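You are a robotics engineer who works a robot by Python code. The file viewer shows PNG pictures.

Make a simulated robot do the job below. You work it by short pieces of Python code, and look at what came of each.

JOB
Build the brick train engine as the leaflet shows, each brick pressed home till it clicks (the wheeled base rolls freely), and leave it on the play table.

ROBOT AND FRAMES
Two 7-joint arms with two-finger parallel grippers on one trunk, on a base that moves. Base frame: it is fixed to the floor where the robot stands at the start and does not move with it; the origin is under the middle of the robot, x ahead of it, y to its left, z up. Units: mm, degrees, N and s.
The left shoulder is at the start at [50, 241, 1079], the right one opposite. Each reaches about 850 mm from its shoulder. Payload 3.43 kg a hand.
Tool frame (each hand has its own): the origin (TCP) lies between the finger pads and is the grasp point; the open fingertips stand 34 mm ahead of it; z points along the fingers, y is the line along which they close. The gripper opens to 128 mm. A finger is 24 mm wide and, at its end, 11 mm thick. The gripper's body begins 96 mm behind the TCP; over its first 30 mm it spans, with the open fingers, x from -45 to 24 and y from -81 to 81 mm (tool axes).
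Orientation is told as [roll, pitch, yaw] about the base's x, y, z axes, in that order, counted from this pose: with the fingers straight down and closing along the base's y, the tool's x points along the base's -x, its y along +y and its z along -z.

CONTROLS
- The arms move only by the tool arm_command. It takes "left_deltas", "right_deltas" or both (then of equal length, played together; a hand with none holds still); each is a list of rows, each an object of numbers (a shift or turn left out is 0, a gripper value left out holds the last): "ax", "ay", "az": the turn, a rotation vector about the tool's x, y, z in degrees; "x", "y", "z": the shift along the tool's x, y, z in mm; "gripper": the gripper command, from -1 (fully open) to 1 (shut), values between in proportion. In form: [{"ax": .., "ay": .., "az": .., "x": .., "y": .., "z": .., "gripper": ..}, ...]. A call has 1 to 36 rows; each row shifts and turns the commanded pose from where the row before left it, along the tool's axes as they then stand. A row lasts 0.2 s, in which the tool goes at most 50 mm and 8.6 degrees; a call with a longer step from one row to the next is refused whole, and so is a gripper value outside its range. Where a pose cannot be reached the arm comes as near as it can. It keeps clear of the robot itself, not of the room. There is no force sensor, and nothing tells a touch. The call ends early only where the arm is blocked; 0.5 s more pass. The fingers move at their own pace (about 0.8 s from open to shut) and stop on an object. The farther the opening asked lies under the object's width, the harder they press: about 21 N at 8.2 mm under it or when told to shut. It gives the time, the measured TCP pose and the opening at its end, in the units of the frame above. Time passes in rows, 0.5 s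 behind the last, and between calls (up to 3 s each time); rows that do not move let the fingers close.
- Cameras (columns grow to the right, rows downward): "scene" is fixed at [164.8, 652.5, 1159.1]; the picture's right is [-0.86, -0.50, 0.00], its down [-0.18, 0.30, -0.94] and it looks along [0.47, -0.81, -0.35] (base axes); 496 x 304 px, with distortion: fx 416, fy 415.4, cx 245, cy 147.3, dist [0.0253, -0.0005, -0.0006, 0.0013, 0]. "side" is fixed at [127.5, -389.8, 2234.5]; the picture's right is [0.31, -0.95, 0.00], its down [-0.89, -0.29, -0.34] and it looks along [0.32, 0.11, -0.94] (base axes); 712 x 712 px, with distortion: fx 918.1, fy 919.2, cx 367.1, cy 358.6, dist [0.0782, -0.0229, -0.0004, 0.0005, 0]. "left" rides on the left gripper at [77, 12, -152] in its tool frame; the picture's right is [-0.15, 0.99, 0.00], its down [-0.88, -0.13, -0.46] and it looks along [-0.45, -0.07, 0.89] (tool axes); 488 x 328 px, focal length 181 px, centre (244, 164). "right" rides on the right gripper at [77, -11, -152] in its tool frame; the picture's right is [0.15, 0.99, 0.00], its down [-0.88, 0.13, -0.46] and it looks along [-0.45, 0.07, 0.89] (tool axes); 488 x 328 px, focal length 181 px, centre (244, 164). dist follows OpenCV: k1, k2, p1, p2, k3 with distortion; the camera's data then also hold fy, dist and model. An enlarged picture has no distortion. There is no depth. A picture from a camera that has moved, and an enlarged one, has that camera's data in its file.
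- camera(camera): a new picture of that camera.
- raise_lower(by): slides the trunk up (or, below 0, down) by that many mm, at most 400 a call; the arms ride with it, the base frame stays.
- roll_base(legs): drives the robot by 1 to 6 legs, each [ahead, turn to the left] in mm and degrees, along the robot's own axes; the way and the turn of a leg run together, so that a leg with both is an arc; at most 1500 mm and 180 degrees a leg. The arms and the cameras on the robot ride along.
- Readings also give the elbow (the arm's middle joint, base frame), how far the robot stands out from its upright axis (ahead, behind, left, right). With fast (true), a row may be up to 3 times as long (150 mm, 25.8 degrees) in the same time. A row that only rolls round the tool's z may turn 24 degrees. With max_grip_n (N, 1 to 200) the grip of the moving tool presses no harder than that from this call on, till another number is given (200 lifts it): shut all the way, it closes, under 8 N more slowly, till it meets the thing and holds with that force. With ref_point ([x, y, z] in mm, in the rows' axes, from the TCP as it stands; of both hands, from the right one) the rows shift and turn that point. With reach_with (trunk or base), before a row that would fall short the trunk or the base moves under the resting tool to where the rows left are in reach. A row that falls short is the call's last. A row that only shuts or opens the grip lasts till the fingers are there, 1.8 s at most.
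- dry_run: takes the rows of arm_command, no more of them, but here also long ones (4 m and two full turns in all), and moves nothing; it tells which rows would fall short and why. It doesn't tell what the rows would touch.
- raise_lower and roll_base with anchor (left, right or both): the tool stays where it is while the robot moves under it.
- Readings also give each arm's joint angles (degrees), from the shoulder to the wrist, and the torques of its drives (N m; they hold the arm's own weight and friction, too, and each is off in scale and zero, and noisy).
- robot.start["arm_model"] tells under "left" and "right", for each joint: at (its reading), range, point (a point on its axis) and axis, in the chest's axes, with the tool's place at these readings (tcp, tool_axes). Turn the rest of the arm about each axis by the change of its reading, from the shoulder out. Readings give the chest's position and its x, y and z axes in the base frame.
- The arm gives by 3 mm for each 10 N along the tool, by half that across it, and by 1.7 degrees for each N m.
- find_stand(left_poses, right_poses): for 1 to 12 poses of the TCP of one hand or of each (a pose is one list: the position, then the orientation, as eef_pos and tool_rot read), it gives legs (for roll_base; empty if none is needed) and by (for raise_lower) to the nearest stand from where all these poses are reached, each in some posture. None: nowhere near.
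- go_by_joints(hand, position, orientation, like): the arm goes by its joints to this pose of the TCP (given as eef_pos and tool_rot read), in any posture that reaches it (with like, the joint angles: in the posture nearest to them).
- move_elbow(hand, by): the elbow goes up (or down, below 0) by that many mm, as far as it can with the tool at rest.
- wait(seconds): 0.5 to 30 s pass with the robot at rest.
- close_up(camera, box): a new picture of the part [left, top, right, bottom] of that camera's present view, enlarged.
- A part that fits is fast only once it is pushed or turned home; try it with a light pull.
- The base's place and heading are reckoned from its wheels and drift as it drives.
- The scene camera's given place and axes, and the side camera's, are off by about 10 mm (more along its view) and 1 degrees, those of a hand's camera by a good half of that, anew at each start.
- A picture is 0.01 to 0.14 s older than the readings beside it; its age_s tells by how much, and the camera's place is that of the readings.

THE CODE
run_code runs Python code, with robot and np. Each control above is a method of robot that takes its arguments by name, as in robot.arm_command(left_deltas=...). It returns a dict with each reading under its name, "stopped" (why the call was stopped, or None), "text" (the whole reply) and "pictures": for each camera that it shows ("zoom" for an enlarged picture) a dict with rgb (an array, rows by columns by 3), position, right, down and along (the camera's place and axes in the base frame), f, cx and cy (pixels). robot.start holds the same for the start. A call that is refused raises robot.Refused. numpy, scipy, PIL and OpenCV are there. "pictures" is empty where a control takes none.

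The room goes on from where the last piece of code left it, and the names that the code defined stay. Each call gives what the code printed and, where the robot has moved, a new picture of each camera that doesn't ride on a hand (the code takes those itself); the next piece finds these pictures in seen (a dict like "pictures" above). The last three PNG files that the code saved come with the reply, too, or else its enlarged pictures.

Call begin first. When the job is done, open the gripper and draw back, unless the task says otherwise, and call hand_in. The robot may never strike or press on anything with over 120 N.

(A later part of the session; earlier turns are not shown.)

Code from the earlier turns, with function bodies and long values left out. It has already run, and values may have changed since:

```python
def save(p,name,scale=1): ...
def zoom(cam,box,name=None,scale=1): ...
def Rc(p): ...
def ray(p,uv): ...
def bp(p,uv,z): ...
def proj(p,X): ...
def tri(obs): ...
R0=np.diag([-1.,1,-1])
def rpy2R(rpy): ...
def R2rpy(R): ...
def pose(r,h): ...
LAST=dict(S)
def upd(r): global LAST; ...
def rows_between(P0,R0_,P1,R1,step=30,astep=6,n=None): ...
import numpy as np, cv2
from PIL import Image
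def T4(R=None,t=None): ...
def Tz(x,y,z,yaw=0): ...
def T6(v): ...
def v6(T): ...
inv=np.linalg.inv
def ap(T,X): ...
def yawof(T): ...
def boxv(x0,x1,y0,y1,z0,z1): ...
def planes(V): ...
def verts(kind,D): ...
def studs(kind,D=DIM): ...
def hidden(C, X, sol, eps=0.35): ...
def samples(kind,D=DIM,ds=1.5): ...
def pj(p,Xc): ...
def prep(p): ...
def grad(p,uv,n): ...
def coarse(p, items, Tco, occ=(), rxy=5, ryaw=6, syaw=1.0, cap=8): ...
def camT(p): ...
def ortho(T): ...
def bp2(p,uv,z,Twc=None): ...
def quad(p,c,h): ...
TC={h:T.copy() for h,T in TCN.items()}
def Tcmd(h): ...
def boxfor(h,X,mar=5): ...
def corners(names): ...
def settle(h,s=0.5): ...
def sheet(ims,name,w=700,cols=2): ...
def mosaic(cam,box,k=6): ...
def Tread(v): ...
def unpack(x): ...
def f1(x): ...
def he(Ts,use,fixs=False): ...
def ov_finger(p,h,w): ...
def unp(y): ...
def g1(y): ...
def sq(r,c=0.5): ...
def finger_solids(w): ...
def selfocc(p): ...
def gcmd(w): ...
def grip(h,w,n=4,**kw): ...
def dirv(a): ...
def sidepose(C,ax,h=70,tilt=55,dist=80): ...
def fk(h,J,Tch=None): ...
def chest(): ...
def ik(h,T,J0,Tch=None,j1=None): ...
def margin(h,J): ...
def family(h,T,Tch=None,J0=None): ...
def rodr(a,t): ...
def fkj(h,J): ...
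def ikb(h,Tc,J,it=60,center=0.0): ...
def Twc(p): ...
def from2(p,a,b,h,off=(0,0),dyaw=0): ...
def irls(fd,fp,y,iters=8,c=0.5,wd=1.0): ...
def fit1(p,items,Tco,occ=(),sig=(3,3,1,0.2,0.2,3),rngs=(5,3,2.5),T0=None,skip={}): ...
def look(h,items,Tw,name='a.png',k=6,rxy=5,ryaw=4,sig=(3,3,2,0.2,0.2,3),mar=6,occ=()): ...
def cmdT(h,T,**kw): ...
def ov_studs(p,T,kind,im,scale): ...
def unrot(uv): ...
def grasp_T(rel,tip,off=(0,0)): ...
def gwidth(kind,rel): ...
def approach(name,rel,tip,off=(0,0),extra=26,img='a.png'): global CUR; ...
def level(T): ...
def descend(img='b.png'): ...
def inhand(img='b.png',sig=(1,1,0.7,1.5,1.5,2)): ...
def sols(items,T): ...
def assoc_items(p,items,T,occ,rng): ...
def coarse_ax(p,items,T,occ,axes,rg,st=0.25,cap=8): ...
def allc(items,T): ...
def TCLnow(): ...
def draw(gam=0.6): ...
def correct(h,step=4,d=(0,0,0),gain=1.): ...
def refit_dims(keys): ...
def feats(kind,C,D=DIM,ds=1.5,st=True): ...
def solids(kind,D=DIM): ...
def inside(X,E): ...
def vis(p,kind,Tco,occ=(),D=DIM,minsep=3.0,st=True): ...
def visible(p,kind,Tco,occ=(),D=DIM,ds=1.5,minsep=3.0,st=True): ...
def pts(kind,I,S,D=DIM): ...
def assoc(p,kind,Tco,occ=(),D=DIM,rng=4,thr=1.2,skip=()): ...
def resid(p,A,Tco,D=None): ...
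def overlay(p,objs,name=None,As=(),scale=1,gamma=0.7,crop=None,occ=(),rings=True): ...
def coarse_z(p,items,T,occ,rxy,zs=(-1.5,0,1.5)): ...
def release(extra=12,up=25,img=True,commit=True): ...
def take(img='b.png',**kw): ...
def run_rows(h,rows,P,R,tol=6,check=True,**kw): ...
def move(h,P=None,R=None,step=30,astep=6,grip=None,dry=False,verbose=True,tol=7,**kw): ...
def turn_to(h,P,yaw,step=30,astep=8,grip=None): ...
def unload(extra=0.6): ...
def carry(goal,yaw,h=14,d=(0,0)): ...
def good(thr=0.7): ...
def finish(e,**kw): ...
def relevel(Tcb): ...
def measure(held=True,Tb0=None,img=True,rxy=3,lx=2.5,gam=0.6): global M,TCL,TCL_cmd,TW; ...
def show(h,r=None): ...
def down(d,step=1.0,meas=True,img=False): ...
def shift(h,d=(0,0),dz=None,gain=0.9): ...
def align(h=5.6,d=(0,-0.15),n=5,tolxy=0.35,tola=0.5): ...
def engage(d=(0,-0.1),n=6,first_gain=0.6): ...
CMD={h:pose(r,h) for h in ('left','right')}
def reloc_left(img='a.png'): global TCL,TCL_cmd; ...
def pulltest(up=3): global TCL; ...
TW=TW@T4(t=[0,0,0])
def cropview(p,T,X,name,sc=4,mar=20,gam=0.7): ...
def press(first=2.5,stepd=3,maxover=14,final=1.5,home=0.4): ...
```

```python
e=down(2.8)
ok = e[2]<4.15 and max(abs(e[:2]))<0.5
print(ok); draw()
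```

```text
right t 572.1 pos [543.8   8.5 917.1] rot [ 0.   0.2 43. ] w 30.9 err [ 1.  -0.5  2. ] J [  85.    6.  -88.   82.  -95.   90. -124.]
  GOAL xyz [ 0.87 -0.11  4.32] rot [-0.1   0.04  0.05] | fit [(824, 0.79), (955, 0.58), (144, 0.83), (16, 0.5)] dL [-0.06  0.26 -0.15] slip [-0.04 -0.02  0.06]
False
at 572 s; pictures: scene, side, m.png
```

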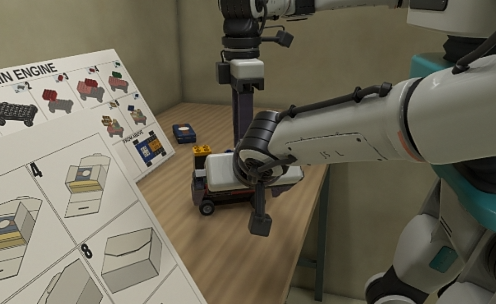

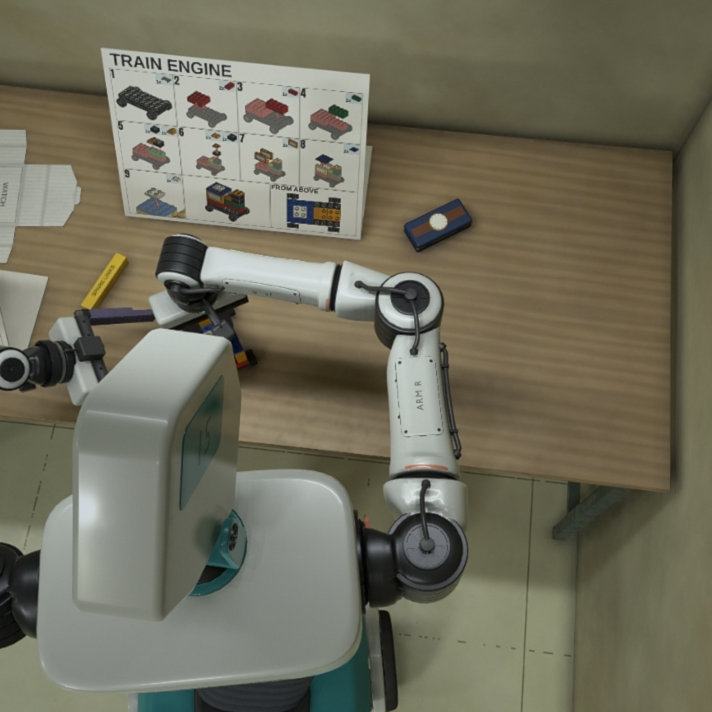

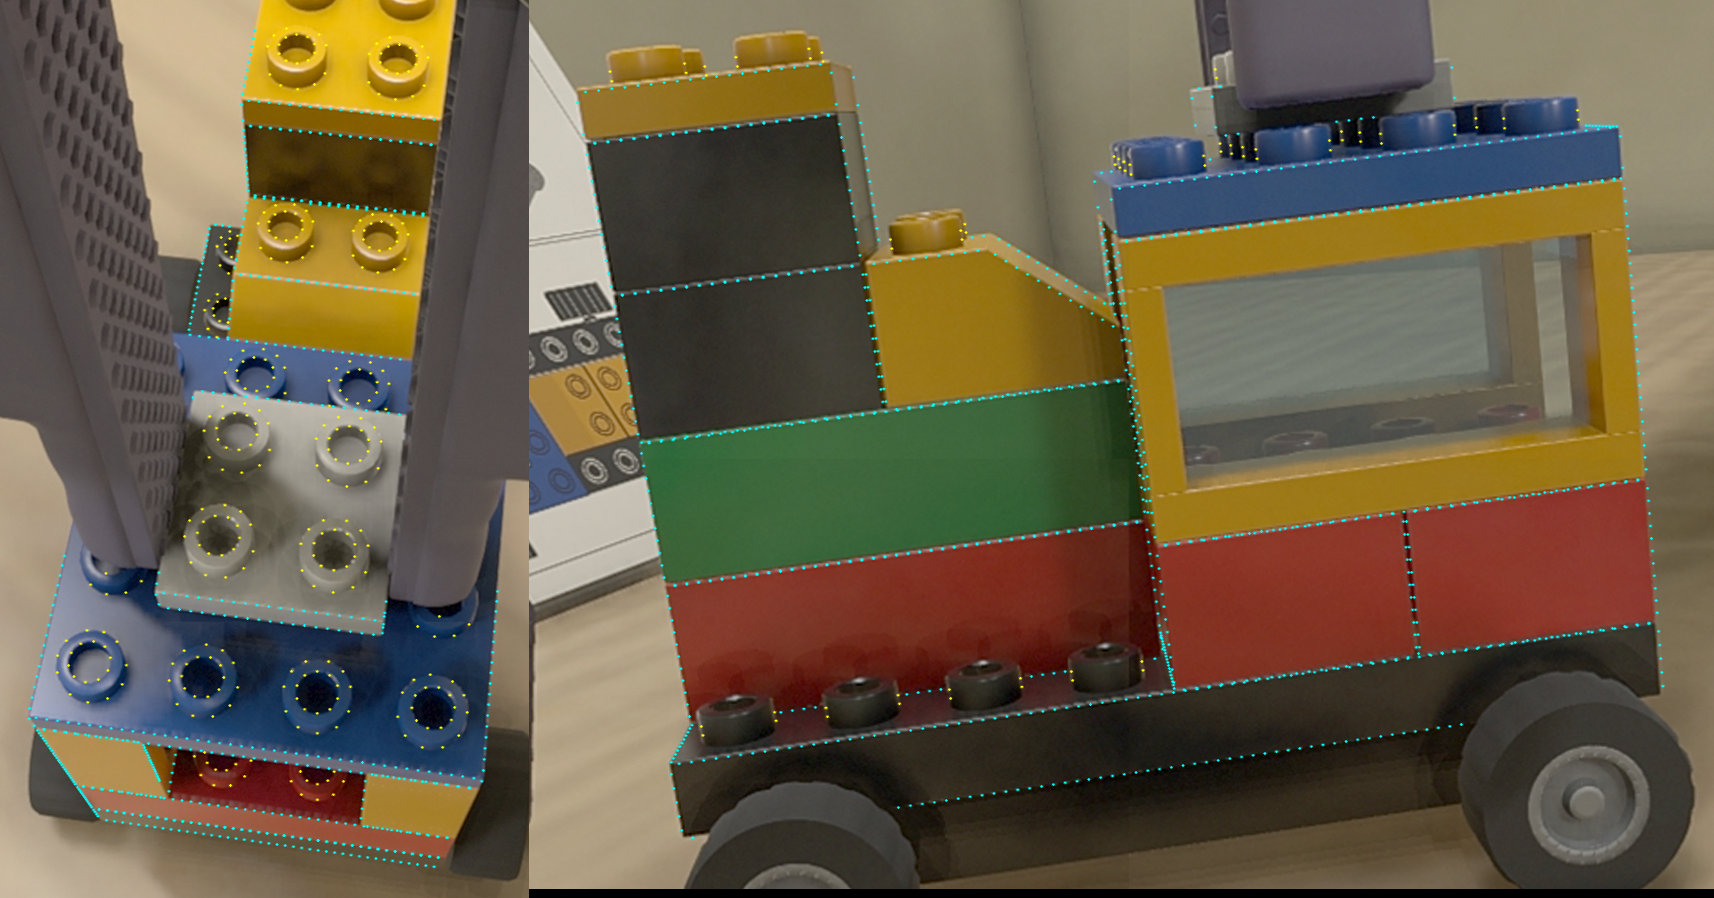

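```python
ok=engage(d=(0,-0.1),n=5,first_gain=0.7); print(ok); draw()
```

```text
right t 574.0 pos [543.1   6.5 915.5] rot [ 0.   0.1 43. ] w 30.9 err [ 0.7 -2.1  1.7] J [  85.    6.  -88.   82.  -95.   90. -124.]
  GOAL xyz [-0.13 -0.03  3.52] rot [-0.07 -0.06  0.12] | fit [(821, 0.79), (952, 0.48), (144, 0.86), (16, 0.69)] dL [ 0.49 -0.25  0.06] slip [-0.04 -0.01  0.09]
ENGAGED
True
at 574 s; pictures: scene, side, m.png
```

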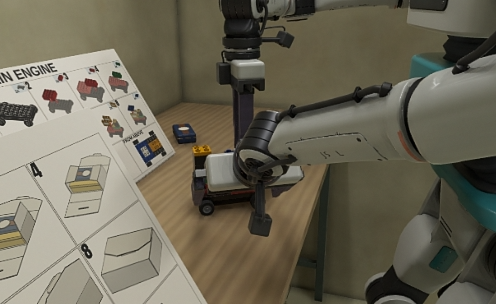

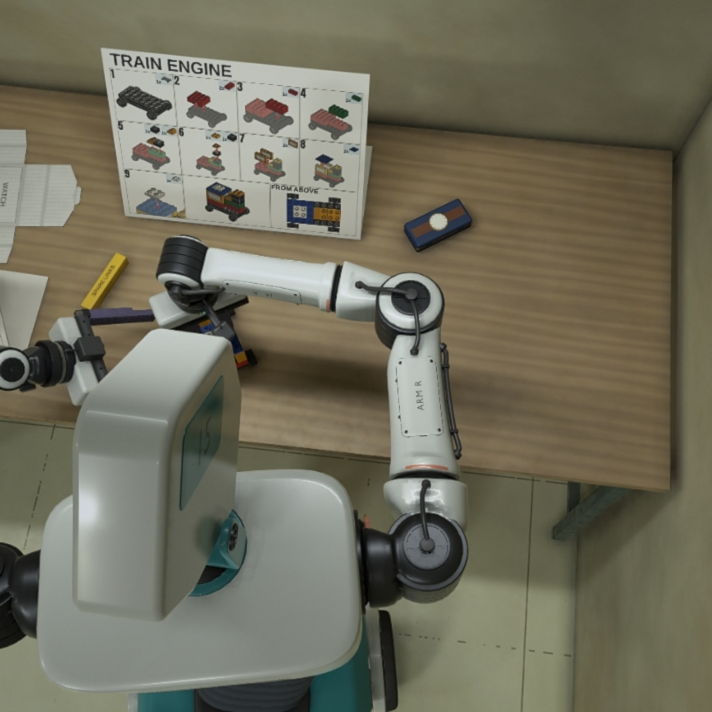

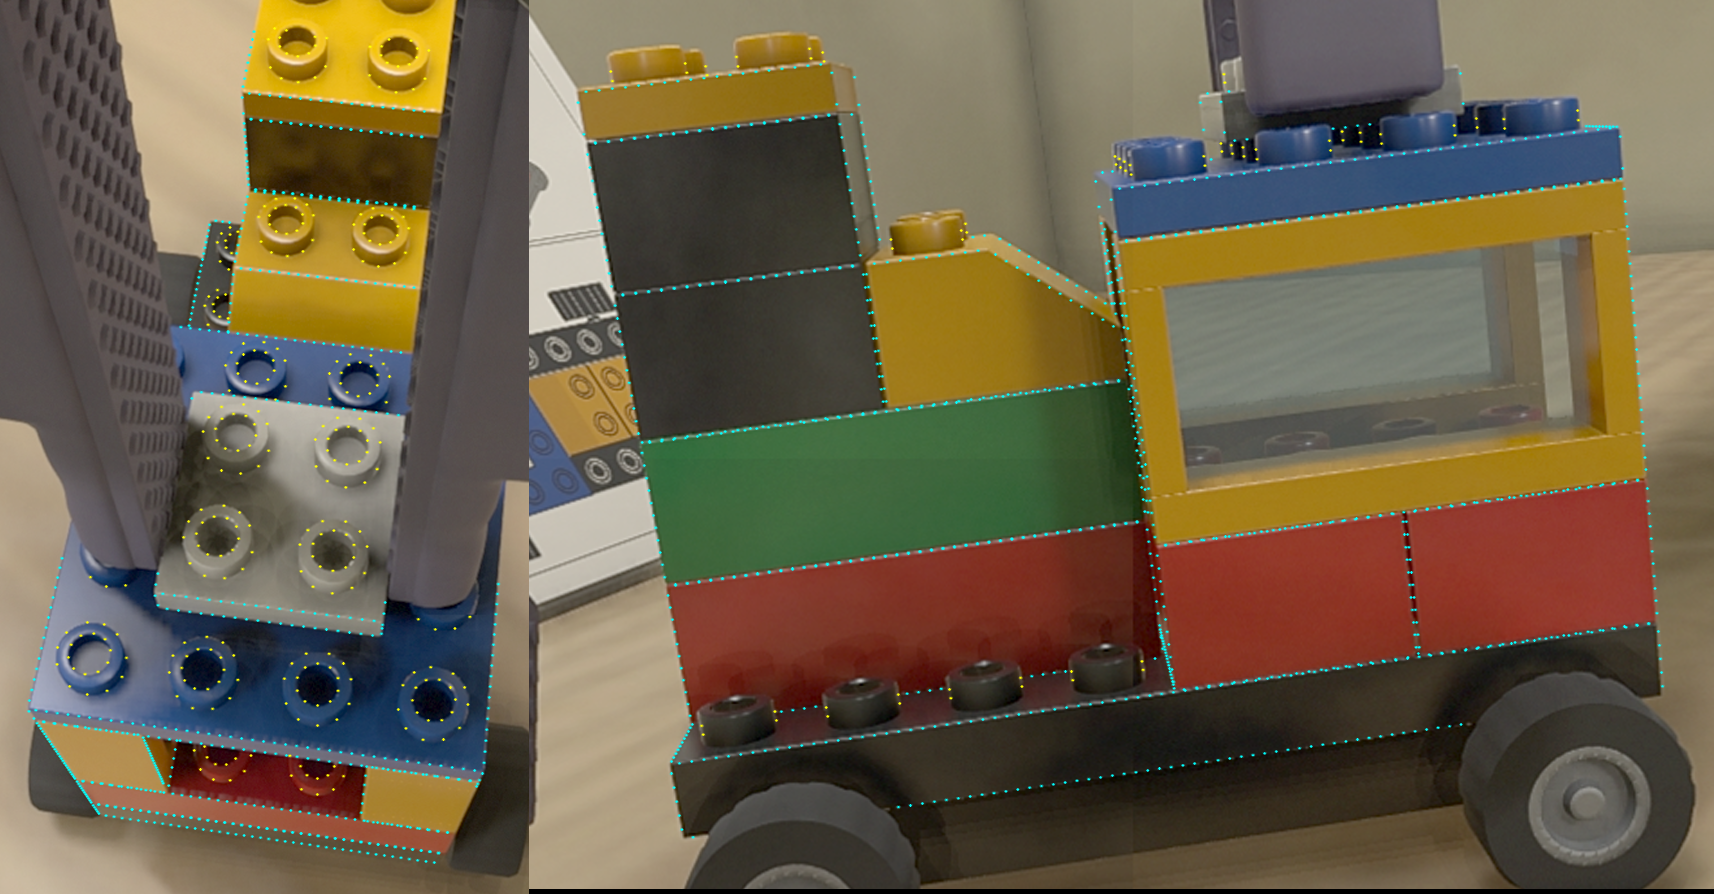

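```python
e=down(2.5)
for i in range(3):
    over=LAST['right_eef_pos'][2]-CMD['right'][0][2]
    if e[2]<1.8 or over>7 or max(abs(e[:2]))>0.7: break
    e=down(2.0)
draw()
im=cropview(M['pl'],M['Tl'],[[-64,32,57],[0,32,57],[-64,16,85],[0,16,85]],'s1.png',sc=3)
```

```text
right t 575.6 pos [543.6   8.  916.7] rot [-0.1  0.3 42.8] w 30.9 err [ 1.2 -0.6  5.4] J [  85.    6.  -88.   81.  -95.   90. -124.]
  GOAL xyz [-0.15 -0.03  3.3 ] rot [-0.15  0.14 -0.02] | fit [(809, 0.79), (955, 0.52), (145, 0.85), (16, 0.69)] dL [ 0.35  0.28 -0.15] slip [ 0.01  0.   -0.01]
right t 576.9 pos [543.5   7.9 916.4] rot [ 0.   0.2 42.9] w 30.9 err [ 1.1 -0.7  7.1] J [  85.    6.  -88.   82.  -95.   90. -124.]
  GOAL xyz [-0.15 -0.04  3.01] rot [-0.12  0.07  0.04] | fit [(807, 0.8), (954, 0.58), (142, 0.86), (15, 0.6)] dL [ 0.08  0.01 -0.16] slip [-0.03 -0.02  0.06]
at 577 s; pictures: scene, side, m.png, s1.png
```

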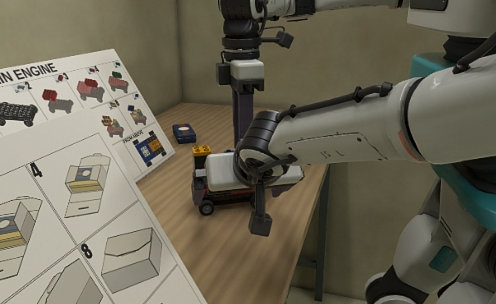

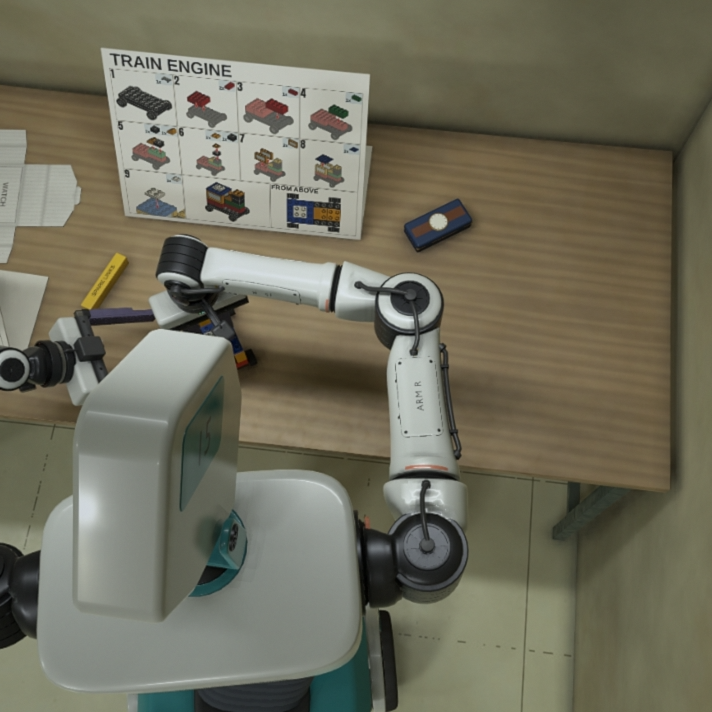

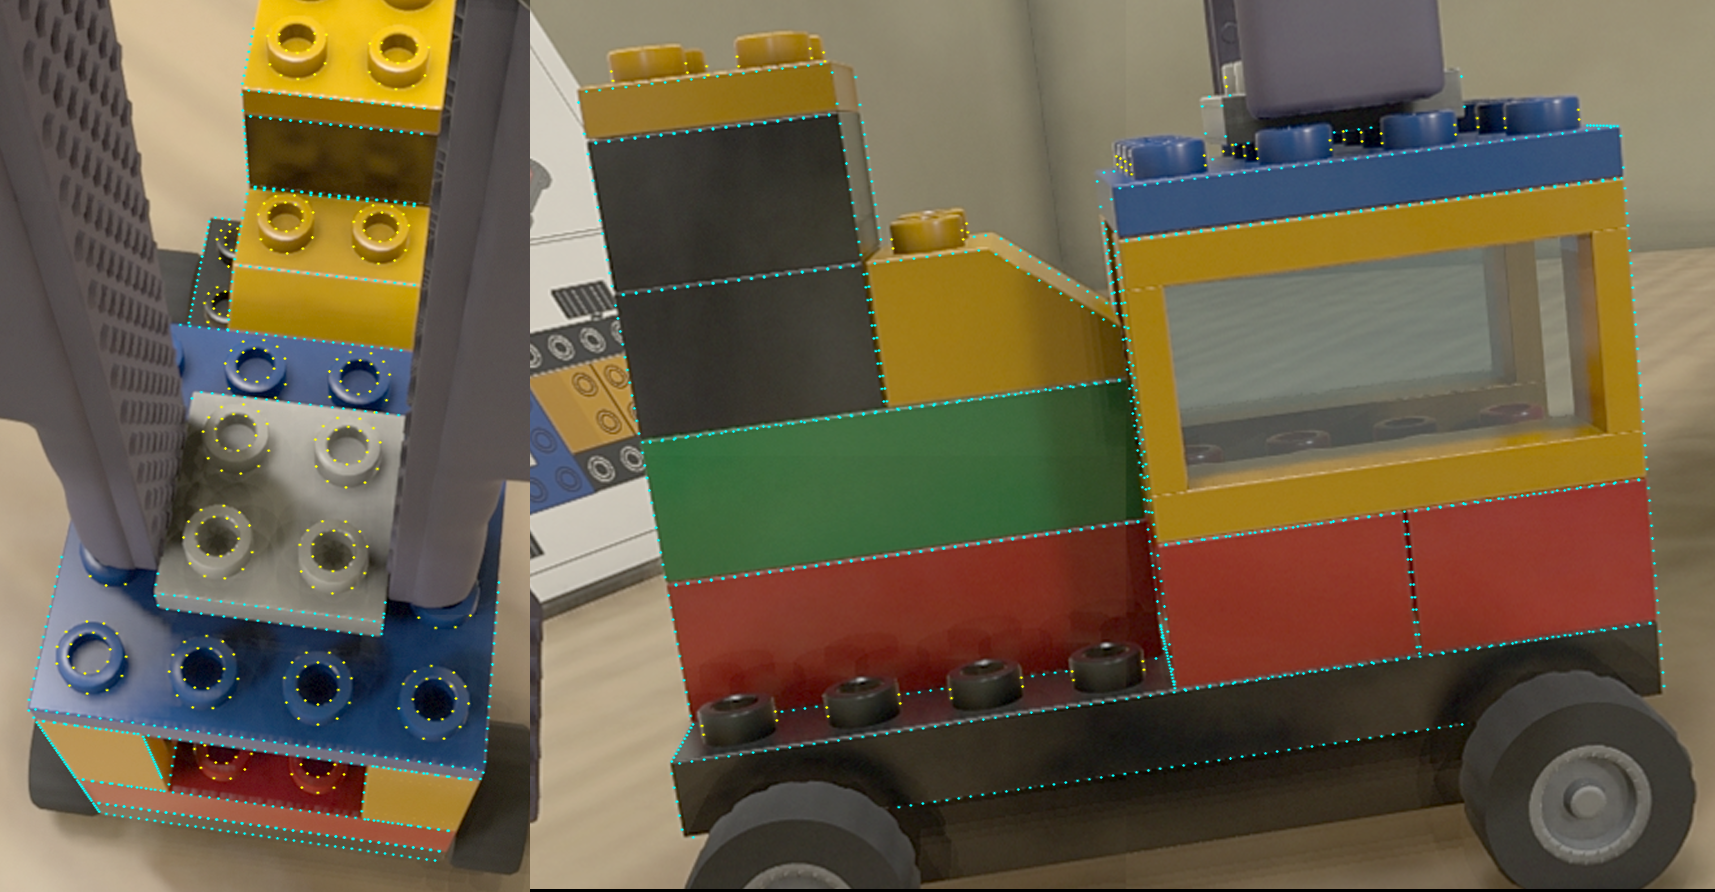

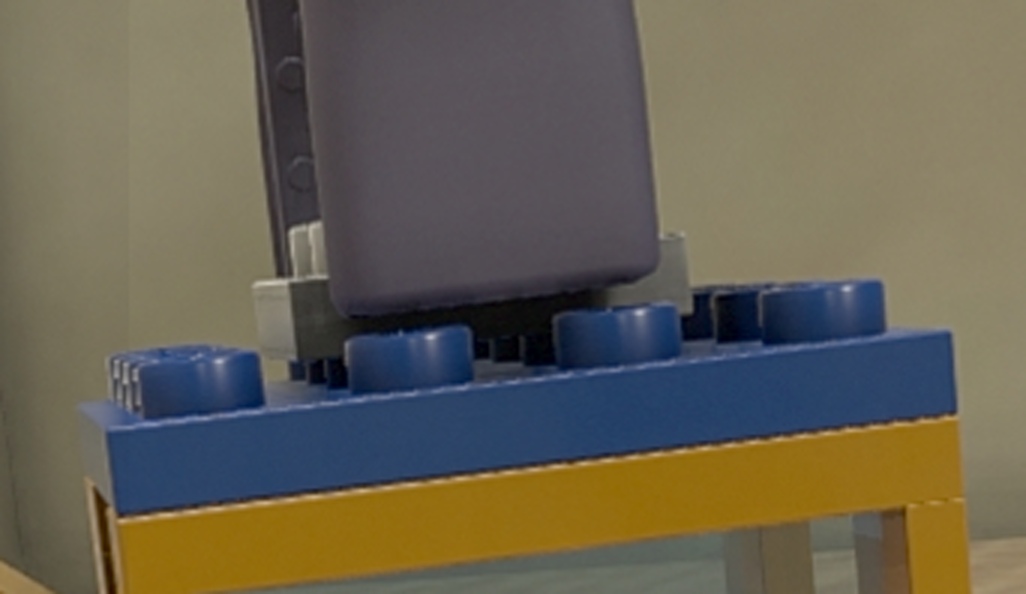

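```python
e=down(1.5)
if e[2]>2.2: e=down(1.5)
im=cropview(M['pl'],M['Tl'],[[-64,32,57],[0,32,57],[-64,16,85],[0,16,85]],'s1.png',sc=3)
```

```text
right t 578.0 pos [543.1   8.5 914.8] rot [ 0.   0.3 42.9] w 30.9 err [ 0.7 -0.1  7. ] J [  85.    6.  -89.   81.  -95.   90. -124.]
  GOAL xyz [-0.05  0.    1.39] rot [-0.09 -0.11 -0.07] | fit [(808, 0.81), (946, 0.6), (143, 0.87), (15, 0.4)] dL [ 0.24  0.16 -0.14] slip [ 0.06 -0.   -0.16]
at 578 s; pictures: scene, side, s1.png
```

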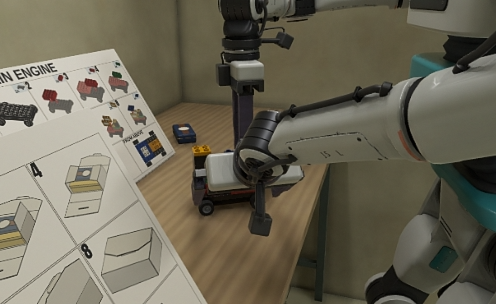

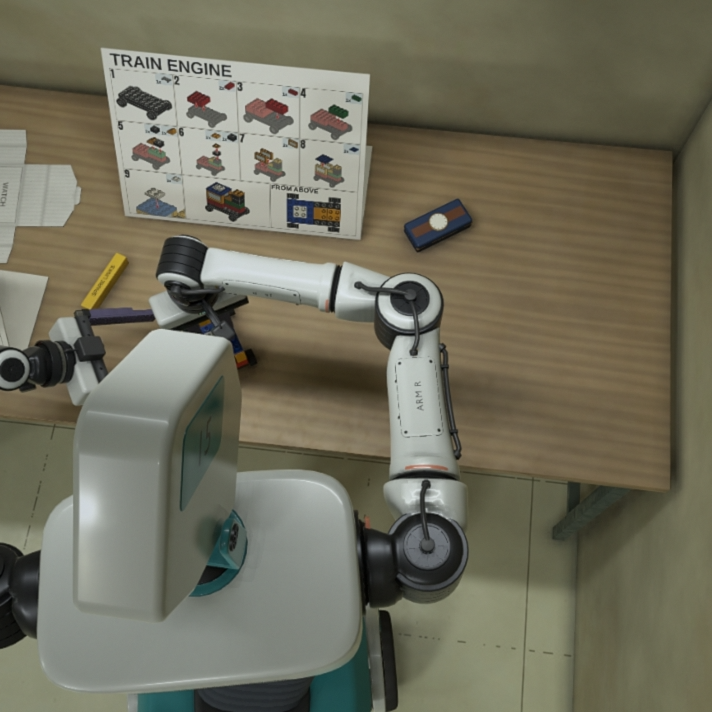

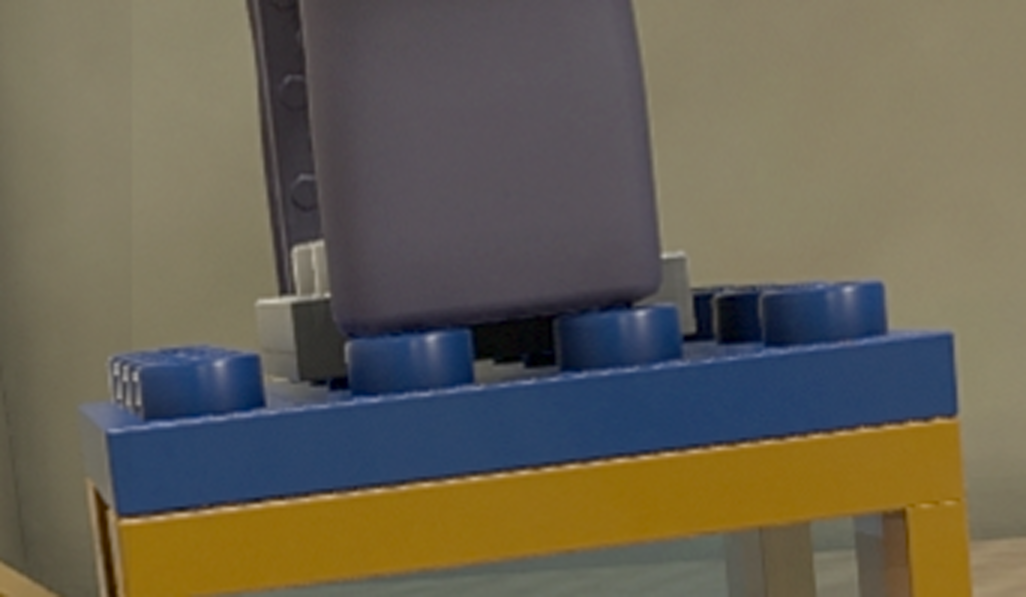

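```python
unload(extra=0.8)
e=release(extra=12,up=22,commit=False)
im=cropview(M['pl'],M['Tl'],[[-64,32,57],[0,32,57],[-64,16,85],[0,16,85]],'s1.png',sc=3)
```

```text
right t 579.6 pos [542.2   7.9 915.3] rot [ 0.1  0.7 42.8] w 30.9 err [-0.2 -0.7  1.3] J [  85.    6.  -89.   82.  -95.   90. -124.]
right width 43.6
right t 582.1 pos [541.8   8.1 938.4] rot [ 0.1  0.7 42.8] w 43.6 err [-0.6 -0.5  2.4] J [  87.    6.  -87.   82.  -93.   92. -124.]
  GOAL xyz [-0.01  0.    1.29] rot [-0.01 -0.38 -0.1 ] | fit [(1033, 0.77), (947, 0.64), (174, 0.86), (37, 0.76)] dL [-1.92  0.11  0.25] slip
at 582 s; pictures: scene, side, m.png, s1.png
```

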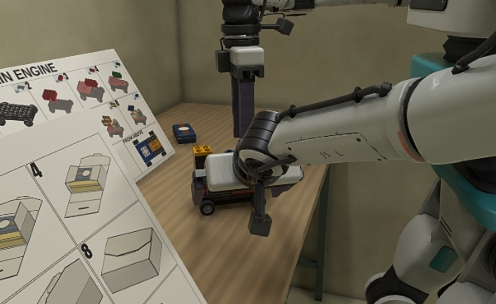

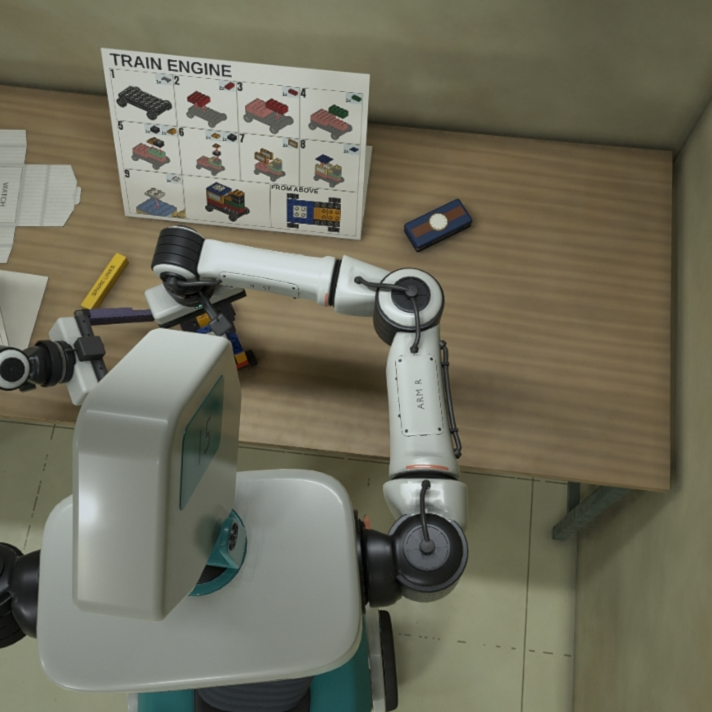

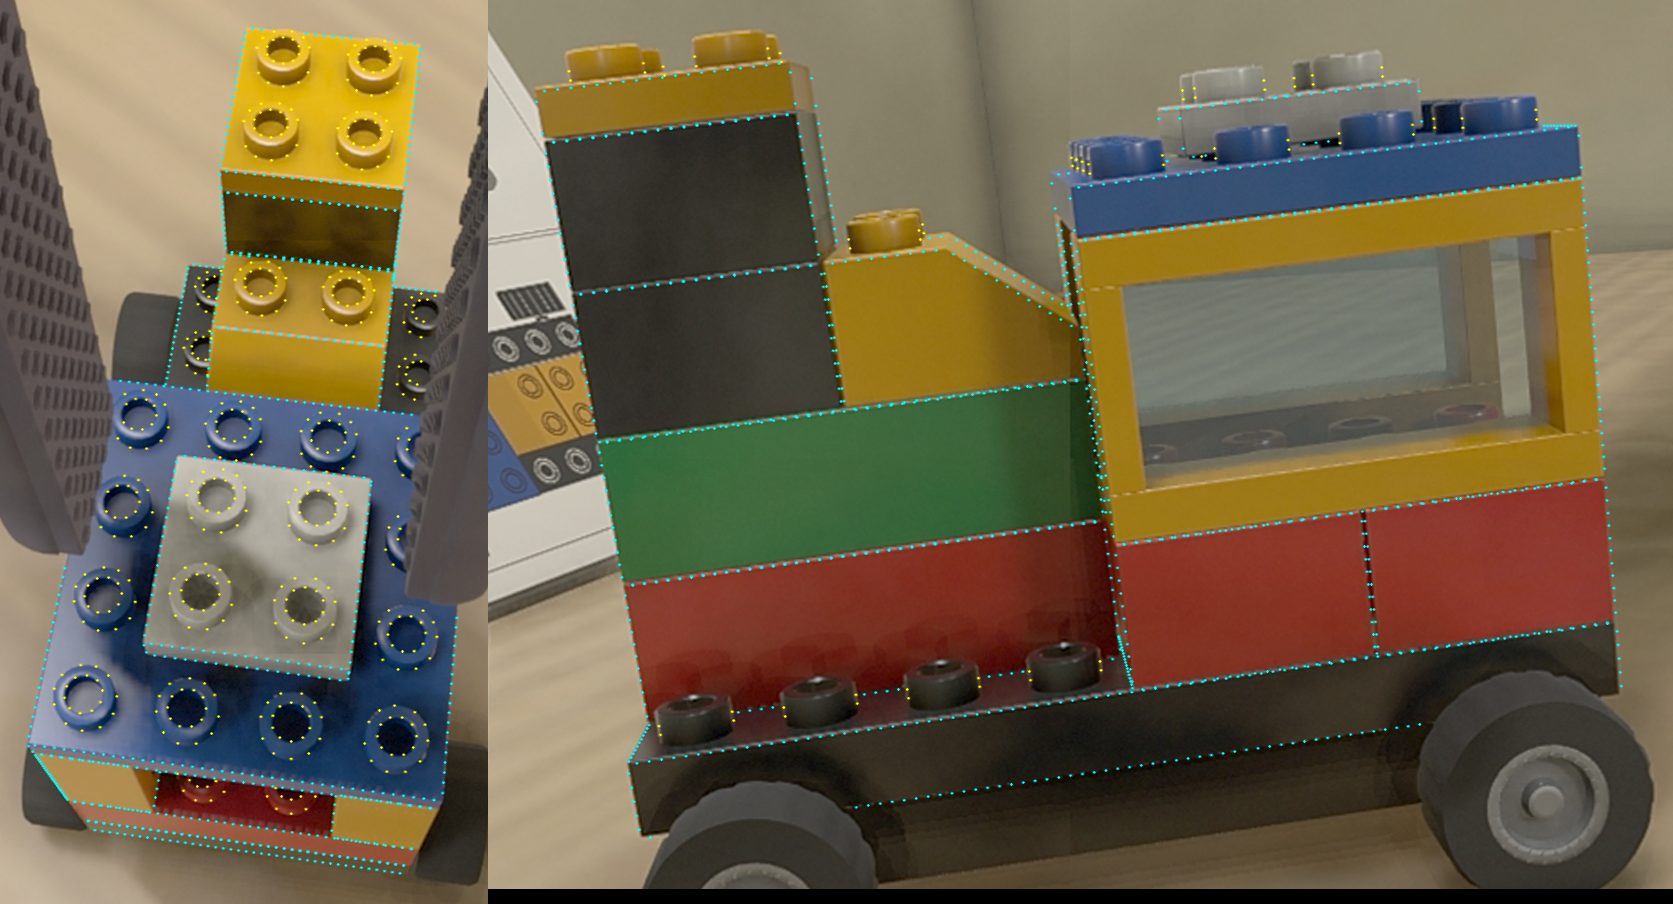

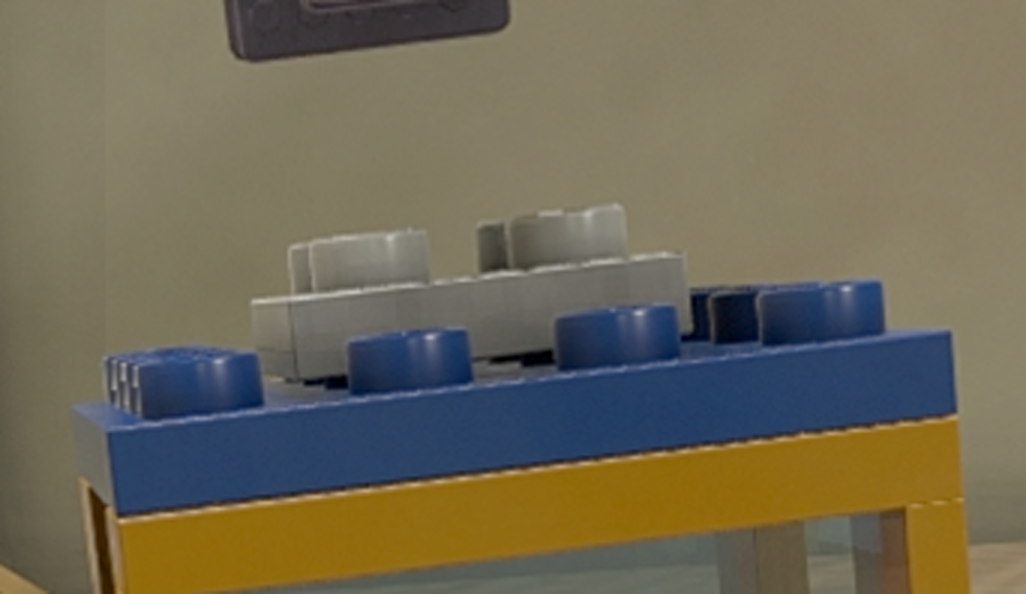

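```python
Tt=inv(TC['right']@M['Tr']); print('tool in train',Tt[:3,3], v6(Tt@inv(T4(R0)))[3:])
grip('right',5)
# centre the tool over the plate, tips 3 mm above its studs
ztip=64.15+1.3+6.4+4.4+3
v=np.array([-32-Tt[0,3],0-Tt[1,3],ztip+34-Tt[2,3]]); print(v)
P=CMD['right'][0]+TW[:3,:3]@v
move('right',P,rpy2R([0,0,42.8]),step=3,verbose=False); settle('right',0.6); show('right')
e=measure(held=False,Tb0=T4(t=[0,0,1.3])@CUR['goal'])
Tt=inv(TC['right']@M['Tr']); print('tool in train',Tt[:3,3], v6(Tt@inv(T4(R0)))[3:])
im=cropview(M['pl'],M['Tl'],[[-64,32,57],[0,32,57],[-64,16,85],[0,16,85]],'s1.png',sc=3)
```

```text
tool in train [-30.54   0.77 126.51] [ 0.04  0.47 -0.01]
right width 5.5
[ -1.46  -0.77 -13.26]
right t 584.8 pos [542.9   4.2 923.2] rot [-0.1  0.2 42.9] w 5.5 err [ 1.1 -2.9  0.5] J [  86.    7.  -88.   83.  -94.   91. -124.]
  GOAL xyz [-0.13 -0.09  1.76] rot [-0.06 -0.33 -0.18] | fit [(559, 0.9), (950, 0.63), (48, 0.73), (37, 0.78)] dL [-0.03  0.04 -0.01] slip 
tool in train [-32.22  -1.5  112.44] [-0.1  -0.01 -0.02]
at 585 s; pictures: scene, side, m.png, s1.png
```

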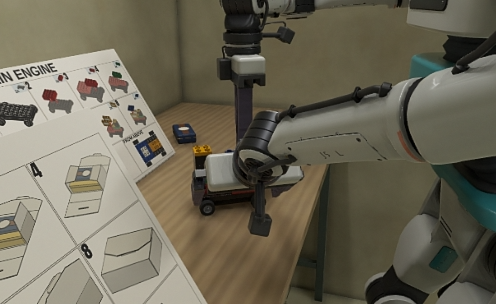

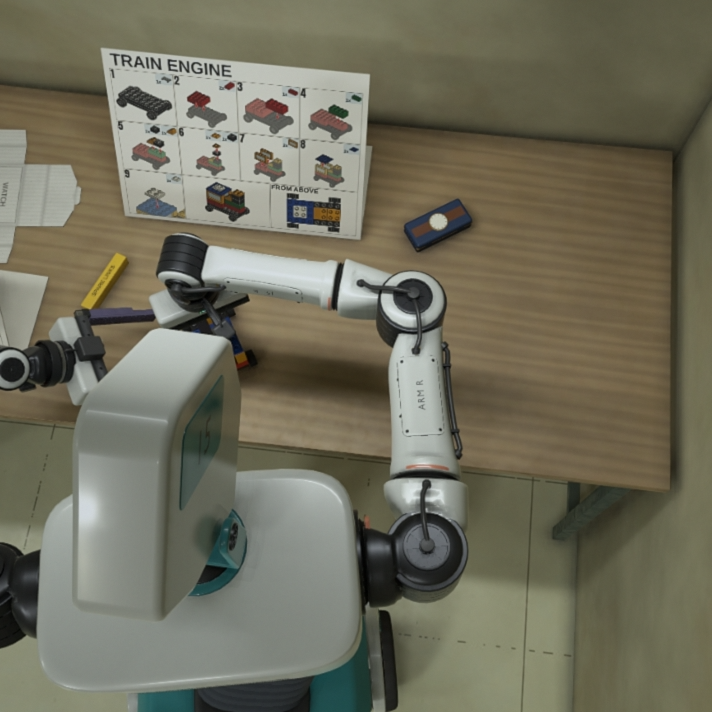

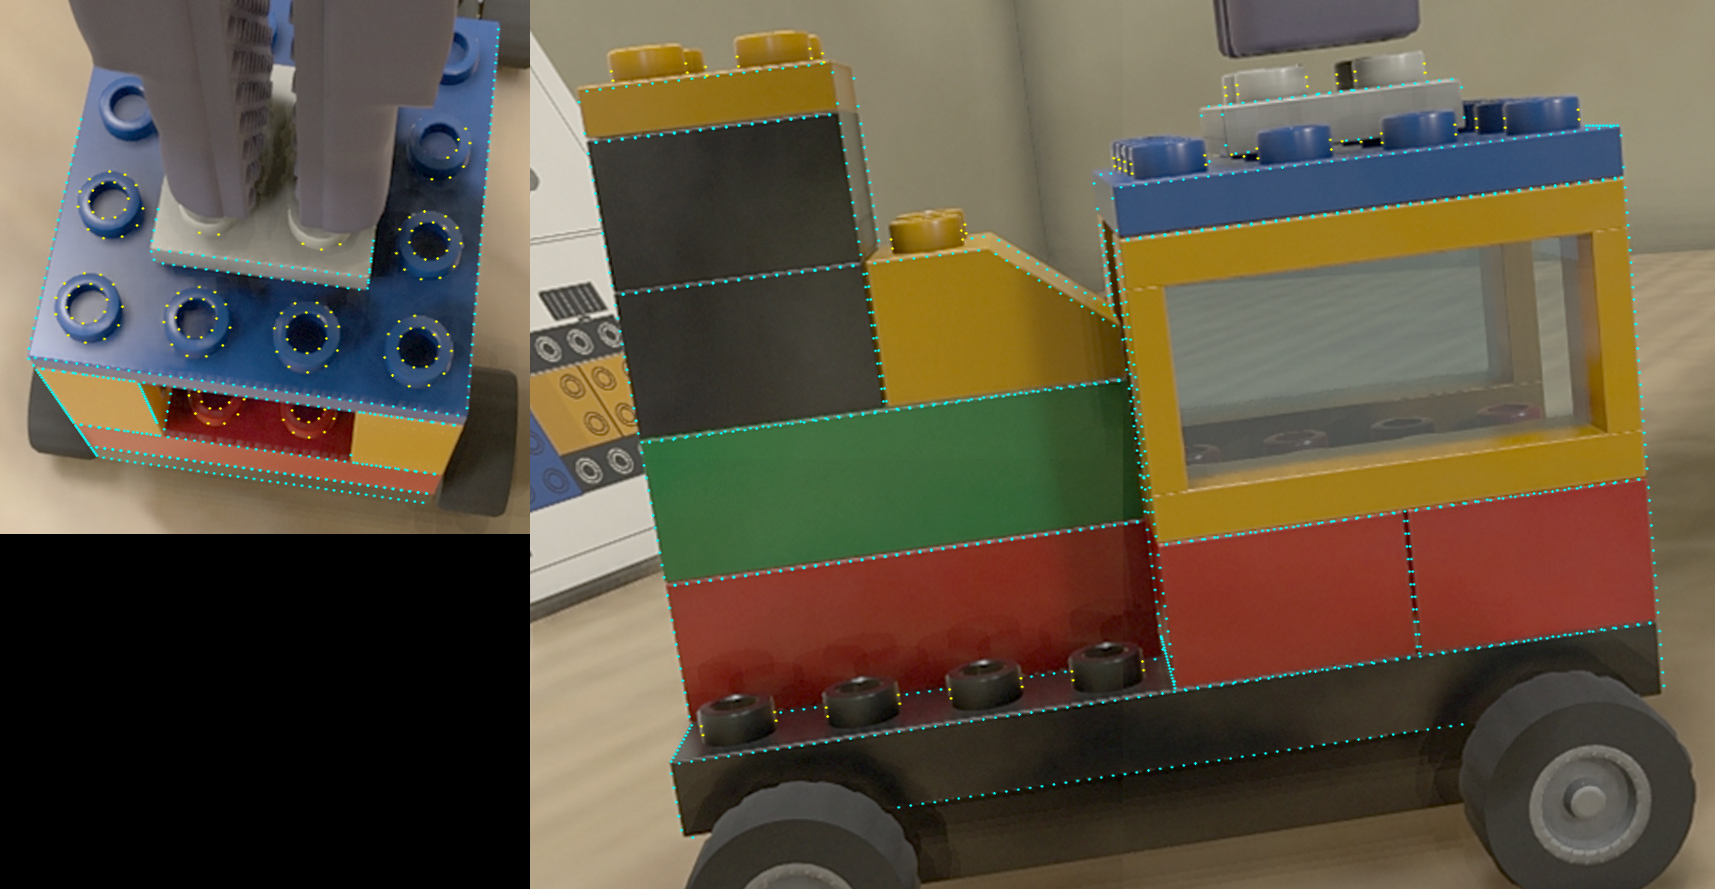

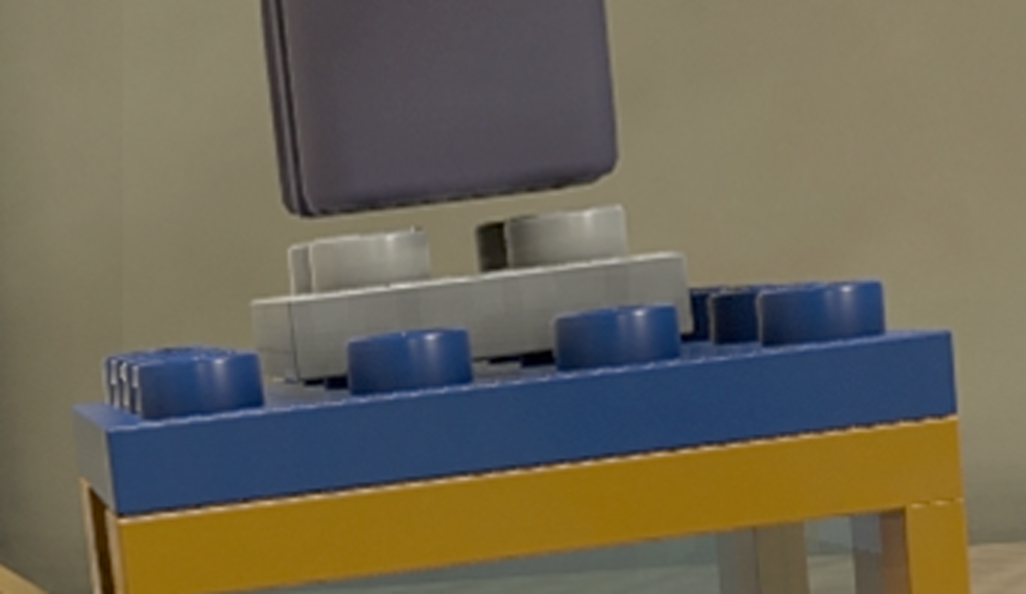

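```python
def sideview(name='s1.png',sc=3):
    X=[[-66,32,55],[2,32,55],[-66,16,85],[2,16,85]]
    Tl=TCLnow(); uv=pj(dict(f=181.1,cx=244,cy=164),ap(Tl,np.array(X,float)))
    pl=mosaic('left',[*(uv.min(0)-5),*(uv.max(0)+5)])
    return cropview(pl,Tl,X,name,sc=sc)
move('right',CMD['right'][0]+TW[:3,:3]@[0,1.0,0],step=2,verbose=False)
down(5,meas=False); a=sideview(None,2)
down(3,meas=False); b=sideview(None,2)
down(2.5,meas=False); c=sideview(None,2)
h=min(x.shape[0] for x in (a,b,c)); w=min(x.shape[1] for x in (a,b,c))
Image.fromarray(np.vstack([x[:h,:w] for x in (a,b,c)])).save('s1.png')
```

```text
right t 586.9 pos [542.   7. 922.] rot [ 0.   0.1 42.9] w 5.5 err [ 0.8 -0.8  4.3] J [  85.    6.  -88.   82.  -95.   91. -124.]
right t 588.5 pos [542.3   7.5 921. ] rot [ 0.  -0.2 42.9] w 5.5 err [ 1.1 -0.3  6.3] J [  85.    6.  -88.   82.  -95.   90. -124.]
right t 589.7 pos [542.    7.  919.9] rot [ 0.  -0.3 42.9] w 5.5 err [ 0.8 -0.8  7.7] J [  85.    6.  -88.   82.  -95.   90. -124.]
at 590 s; pictures: scene, side, s1.png
```

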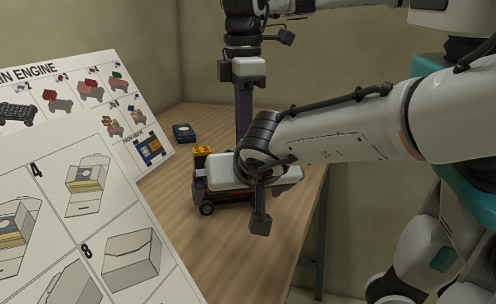

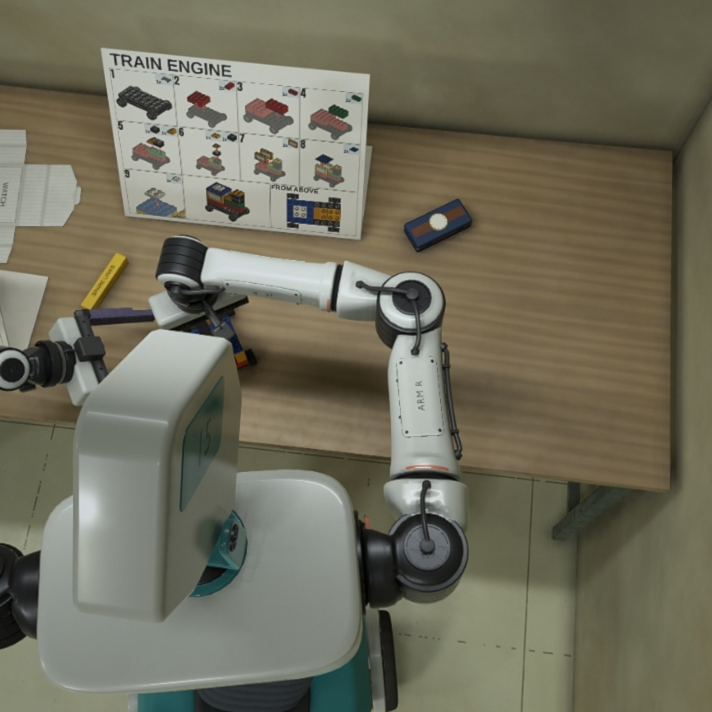

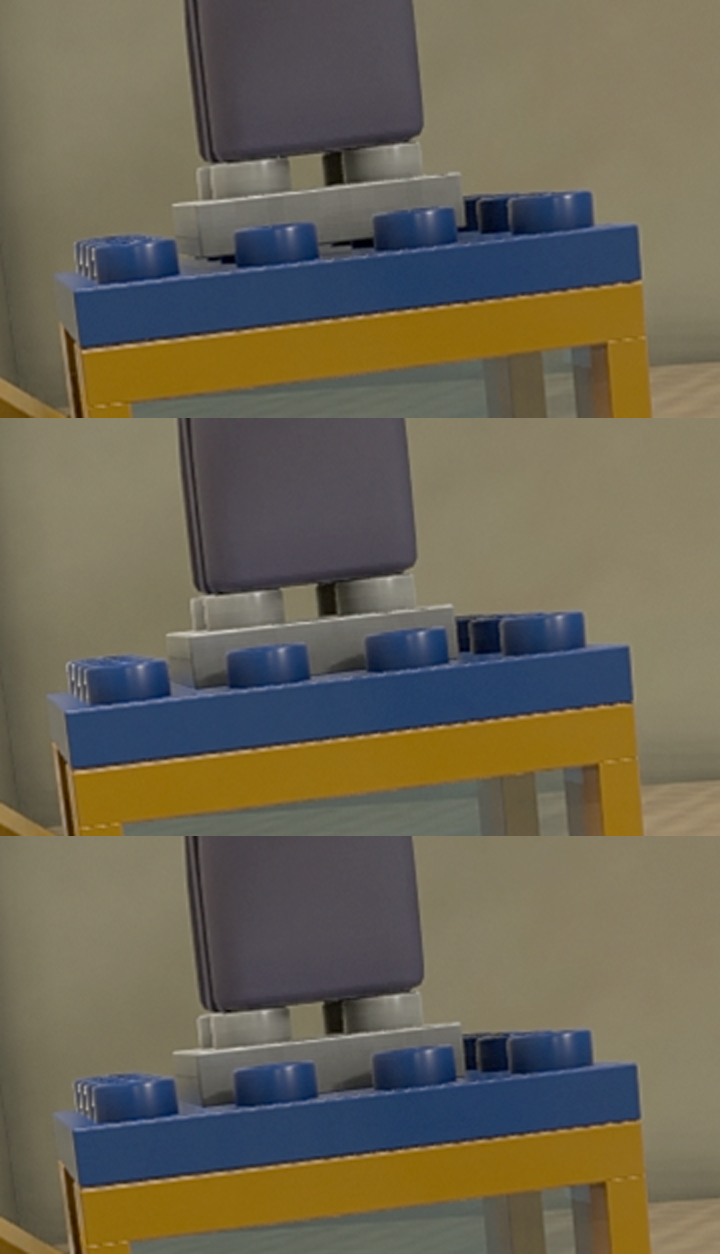

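```python
down(2.5,meas=False)
unload(extra=0.8)
move('right',CMD['right'][0]+[0,0,15],step=4,verbose=False); grip('right',45); settle('right',0.5); show('right')
e=measure(held=False,Tb0=CUR['goal'])
Tt=inv(TC['right']@M['Tr']); print('tool in train',Tt[:3,3], v6(Tt@inv(T4(R0)))[3:])
im=sideview('s1.png',3)
```

```text
right t 590.9 pos [542.1   7.  919.9] rot [ 0.1 -0.3 42.9] w 5.5 err [ 0.9 -0.8 10.2] J [  85.    6.  -88.   82.  -95.   90. -124.]
right t 592.7 pos [540.6   5.4 921.5] rot [-0.1  0.1 42.9] w 5.5 err [-0.6 -2.4  2.4] J [  85.    6.  -88.   83.  -95.   91. -124.]
right width 44.8
right t 595.0 pos [540.7   5.8 936.6] rot [-0.1  0.  42.9] w 44.8 err [-0.5 -2.   2.5] J [  87.    6.  -87.   83.  -94.   92. -124.]
  GOAL xyz [-0.03  0.04  0.01] rot [-0.14 -0.73 -0.07] | fit [(1035, 0.77), (945, 0.62), (157, 0.94), (36, 0.86)] dL [-0.47 -0.01 -0.07] slip 
tool in train [-32.22   0.25 124.1 ] [-0.12 -0.09  0.02]
at 595 s; pictures: scene, side, m.png, s1.png
```

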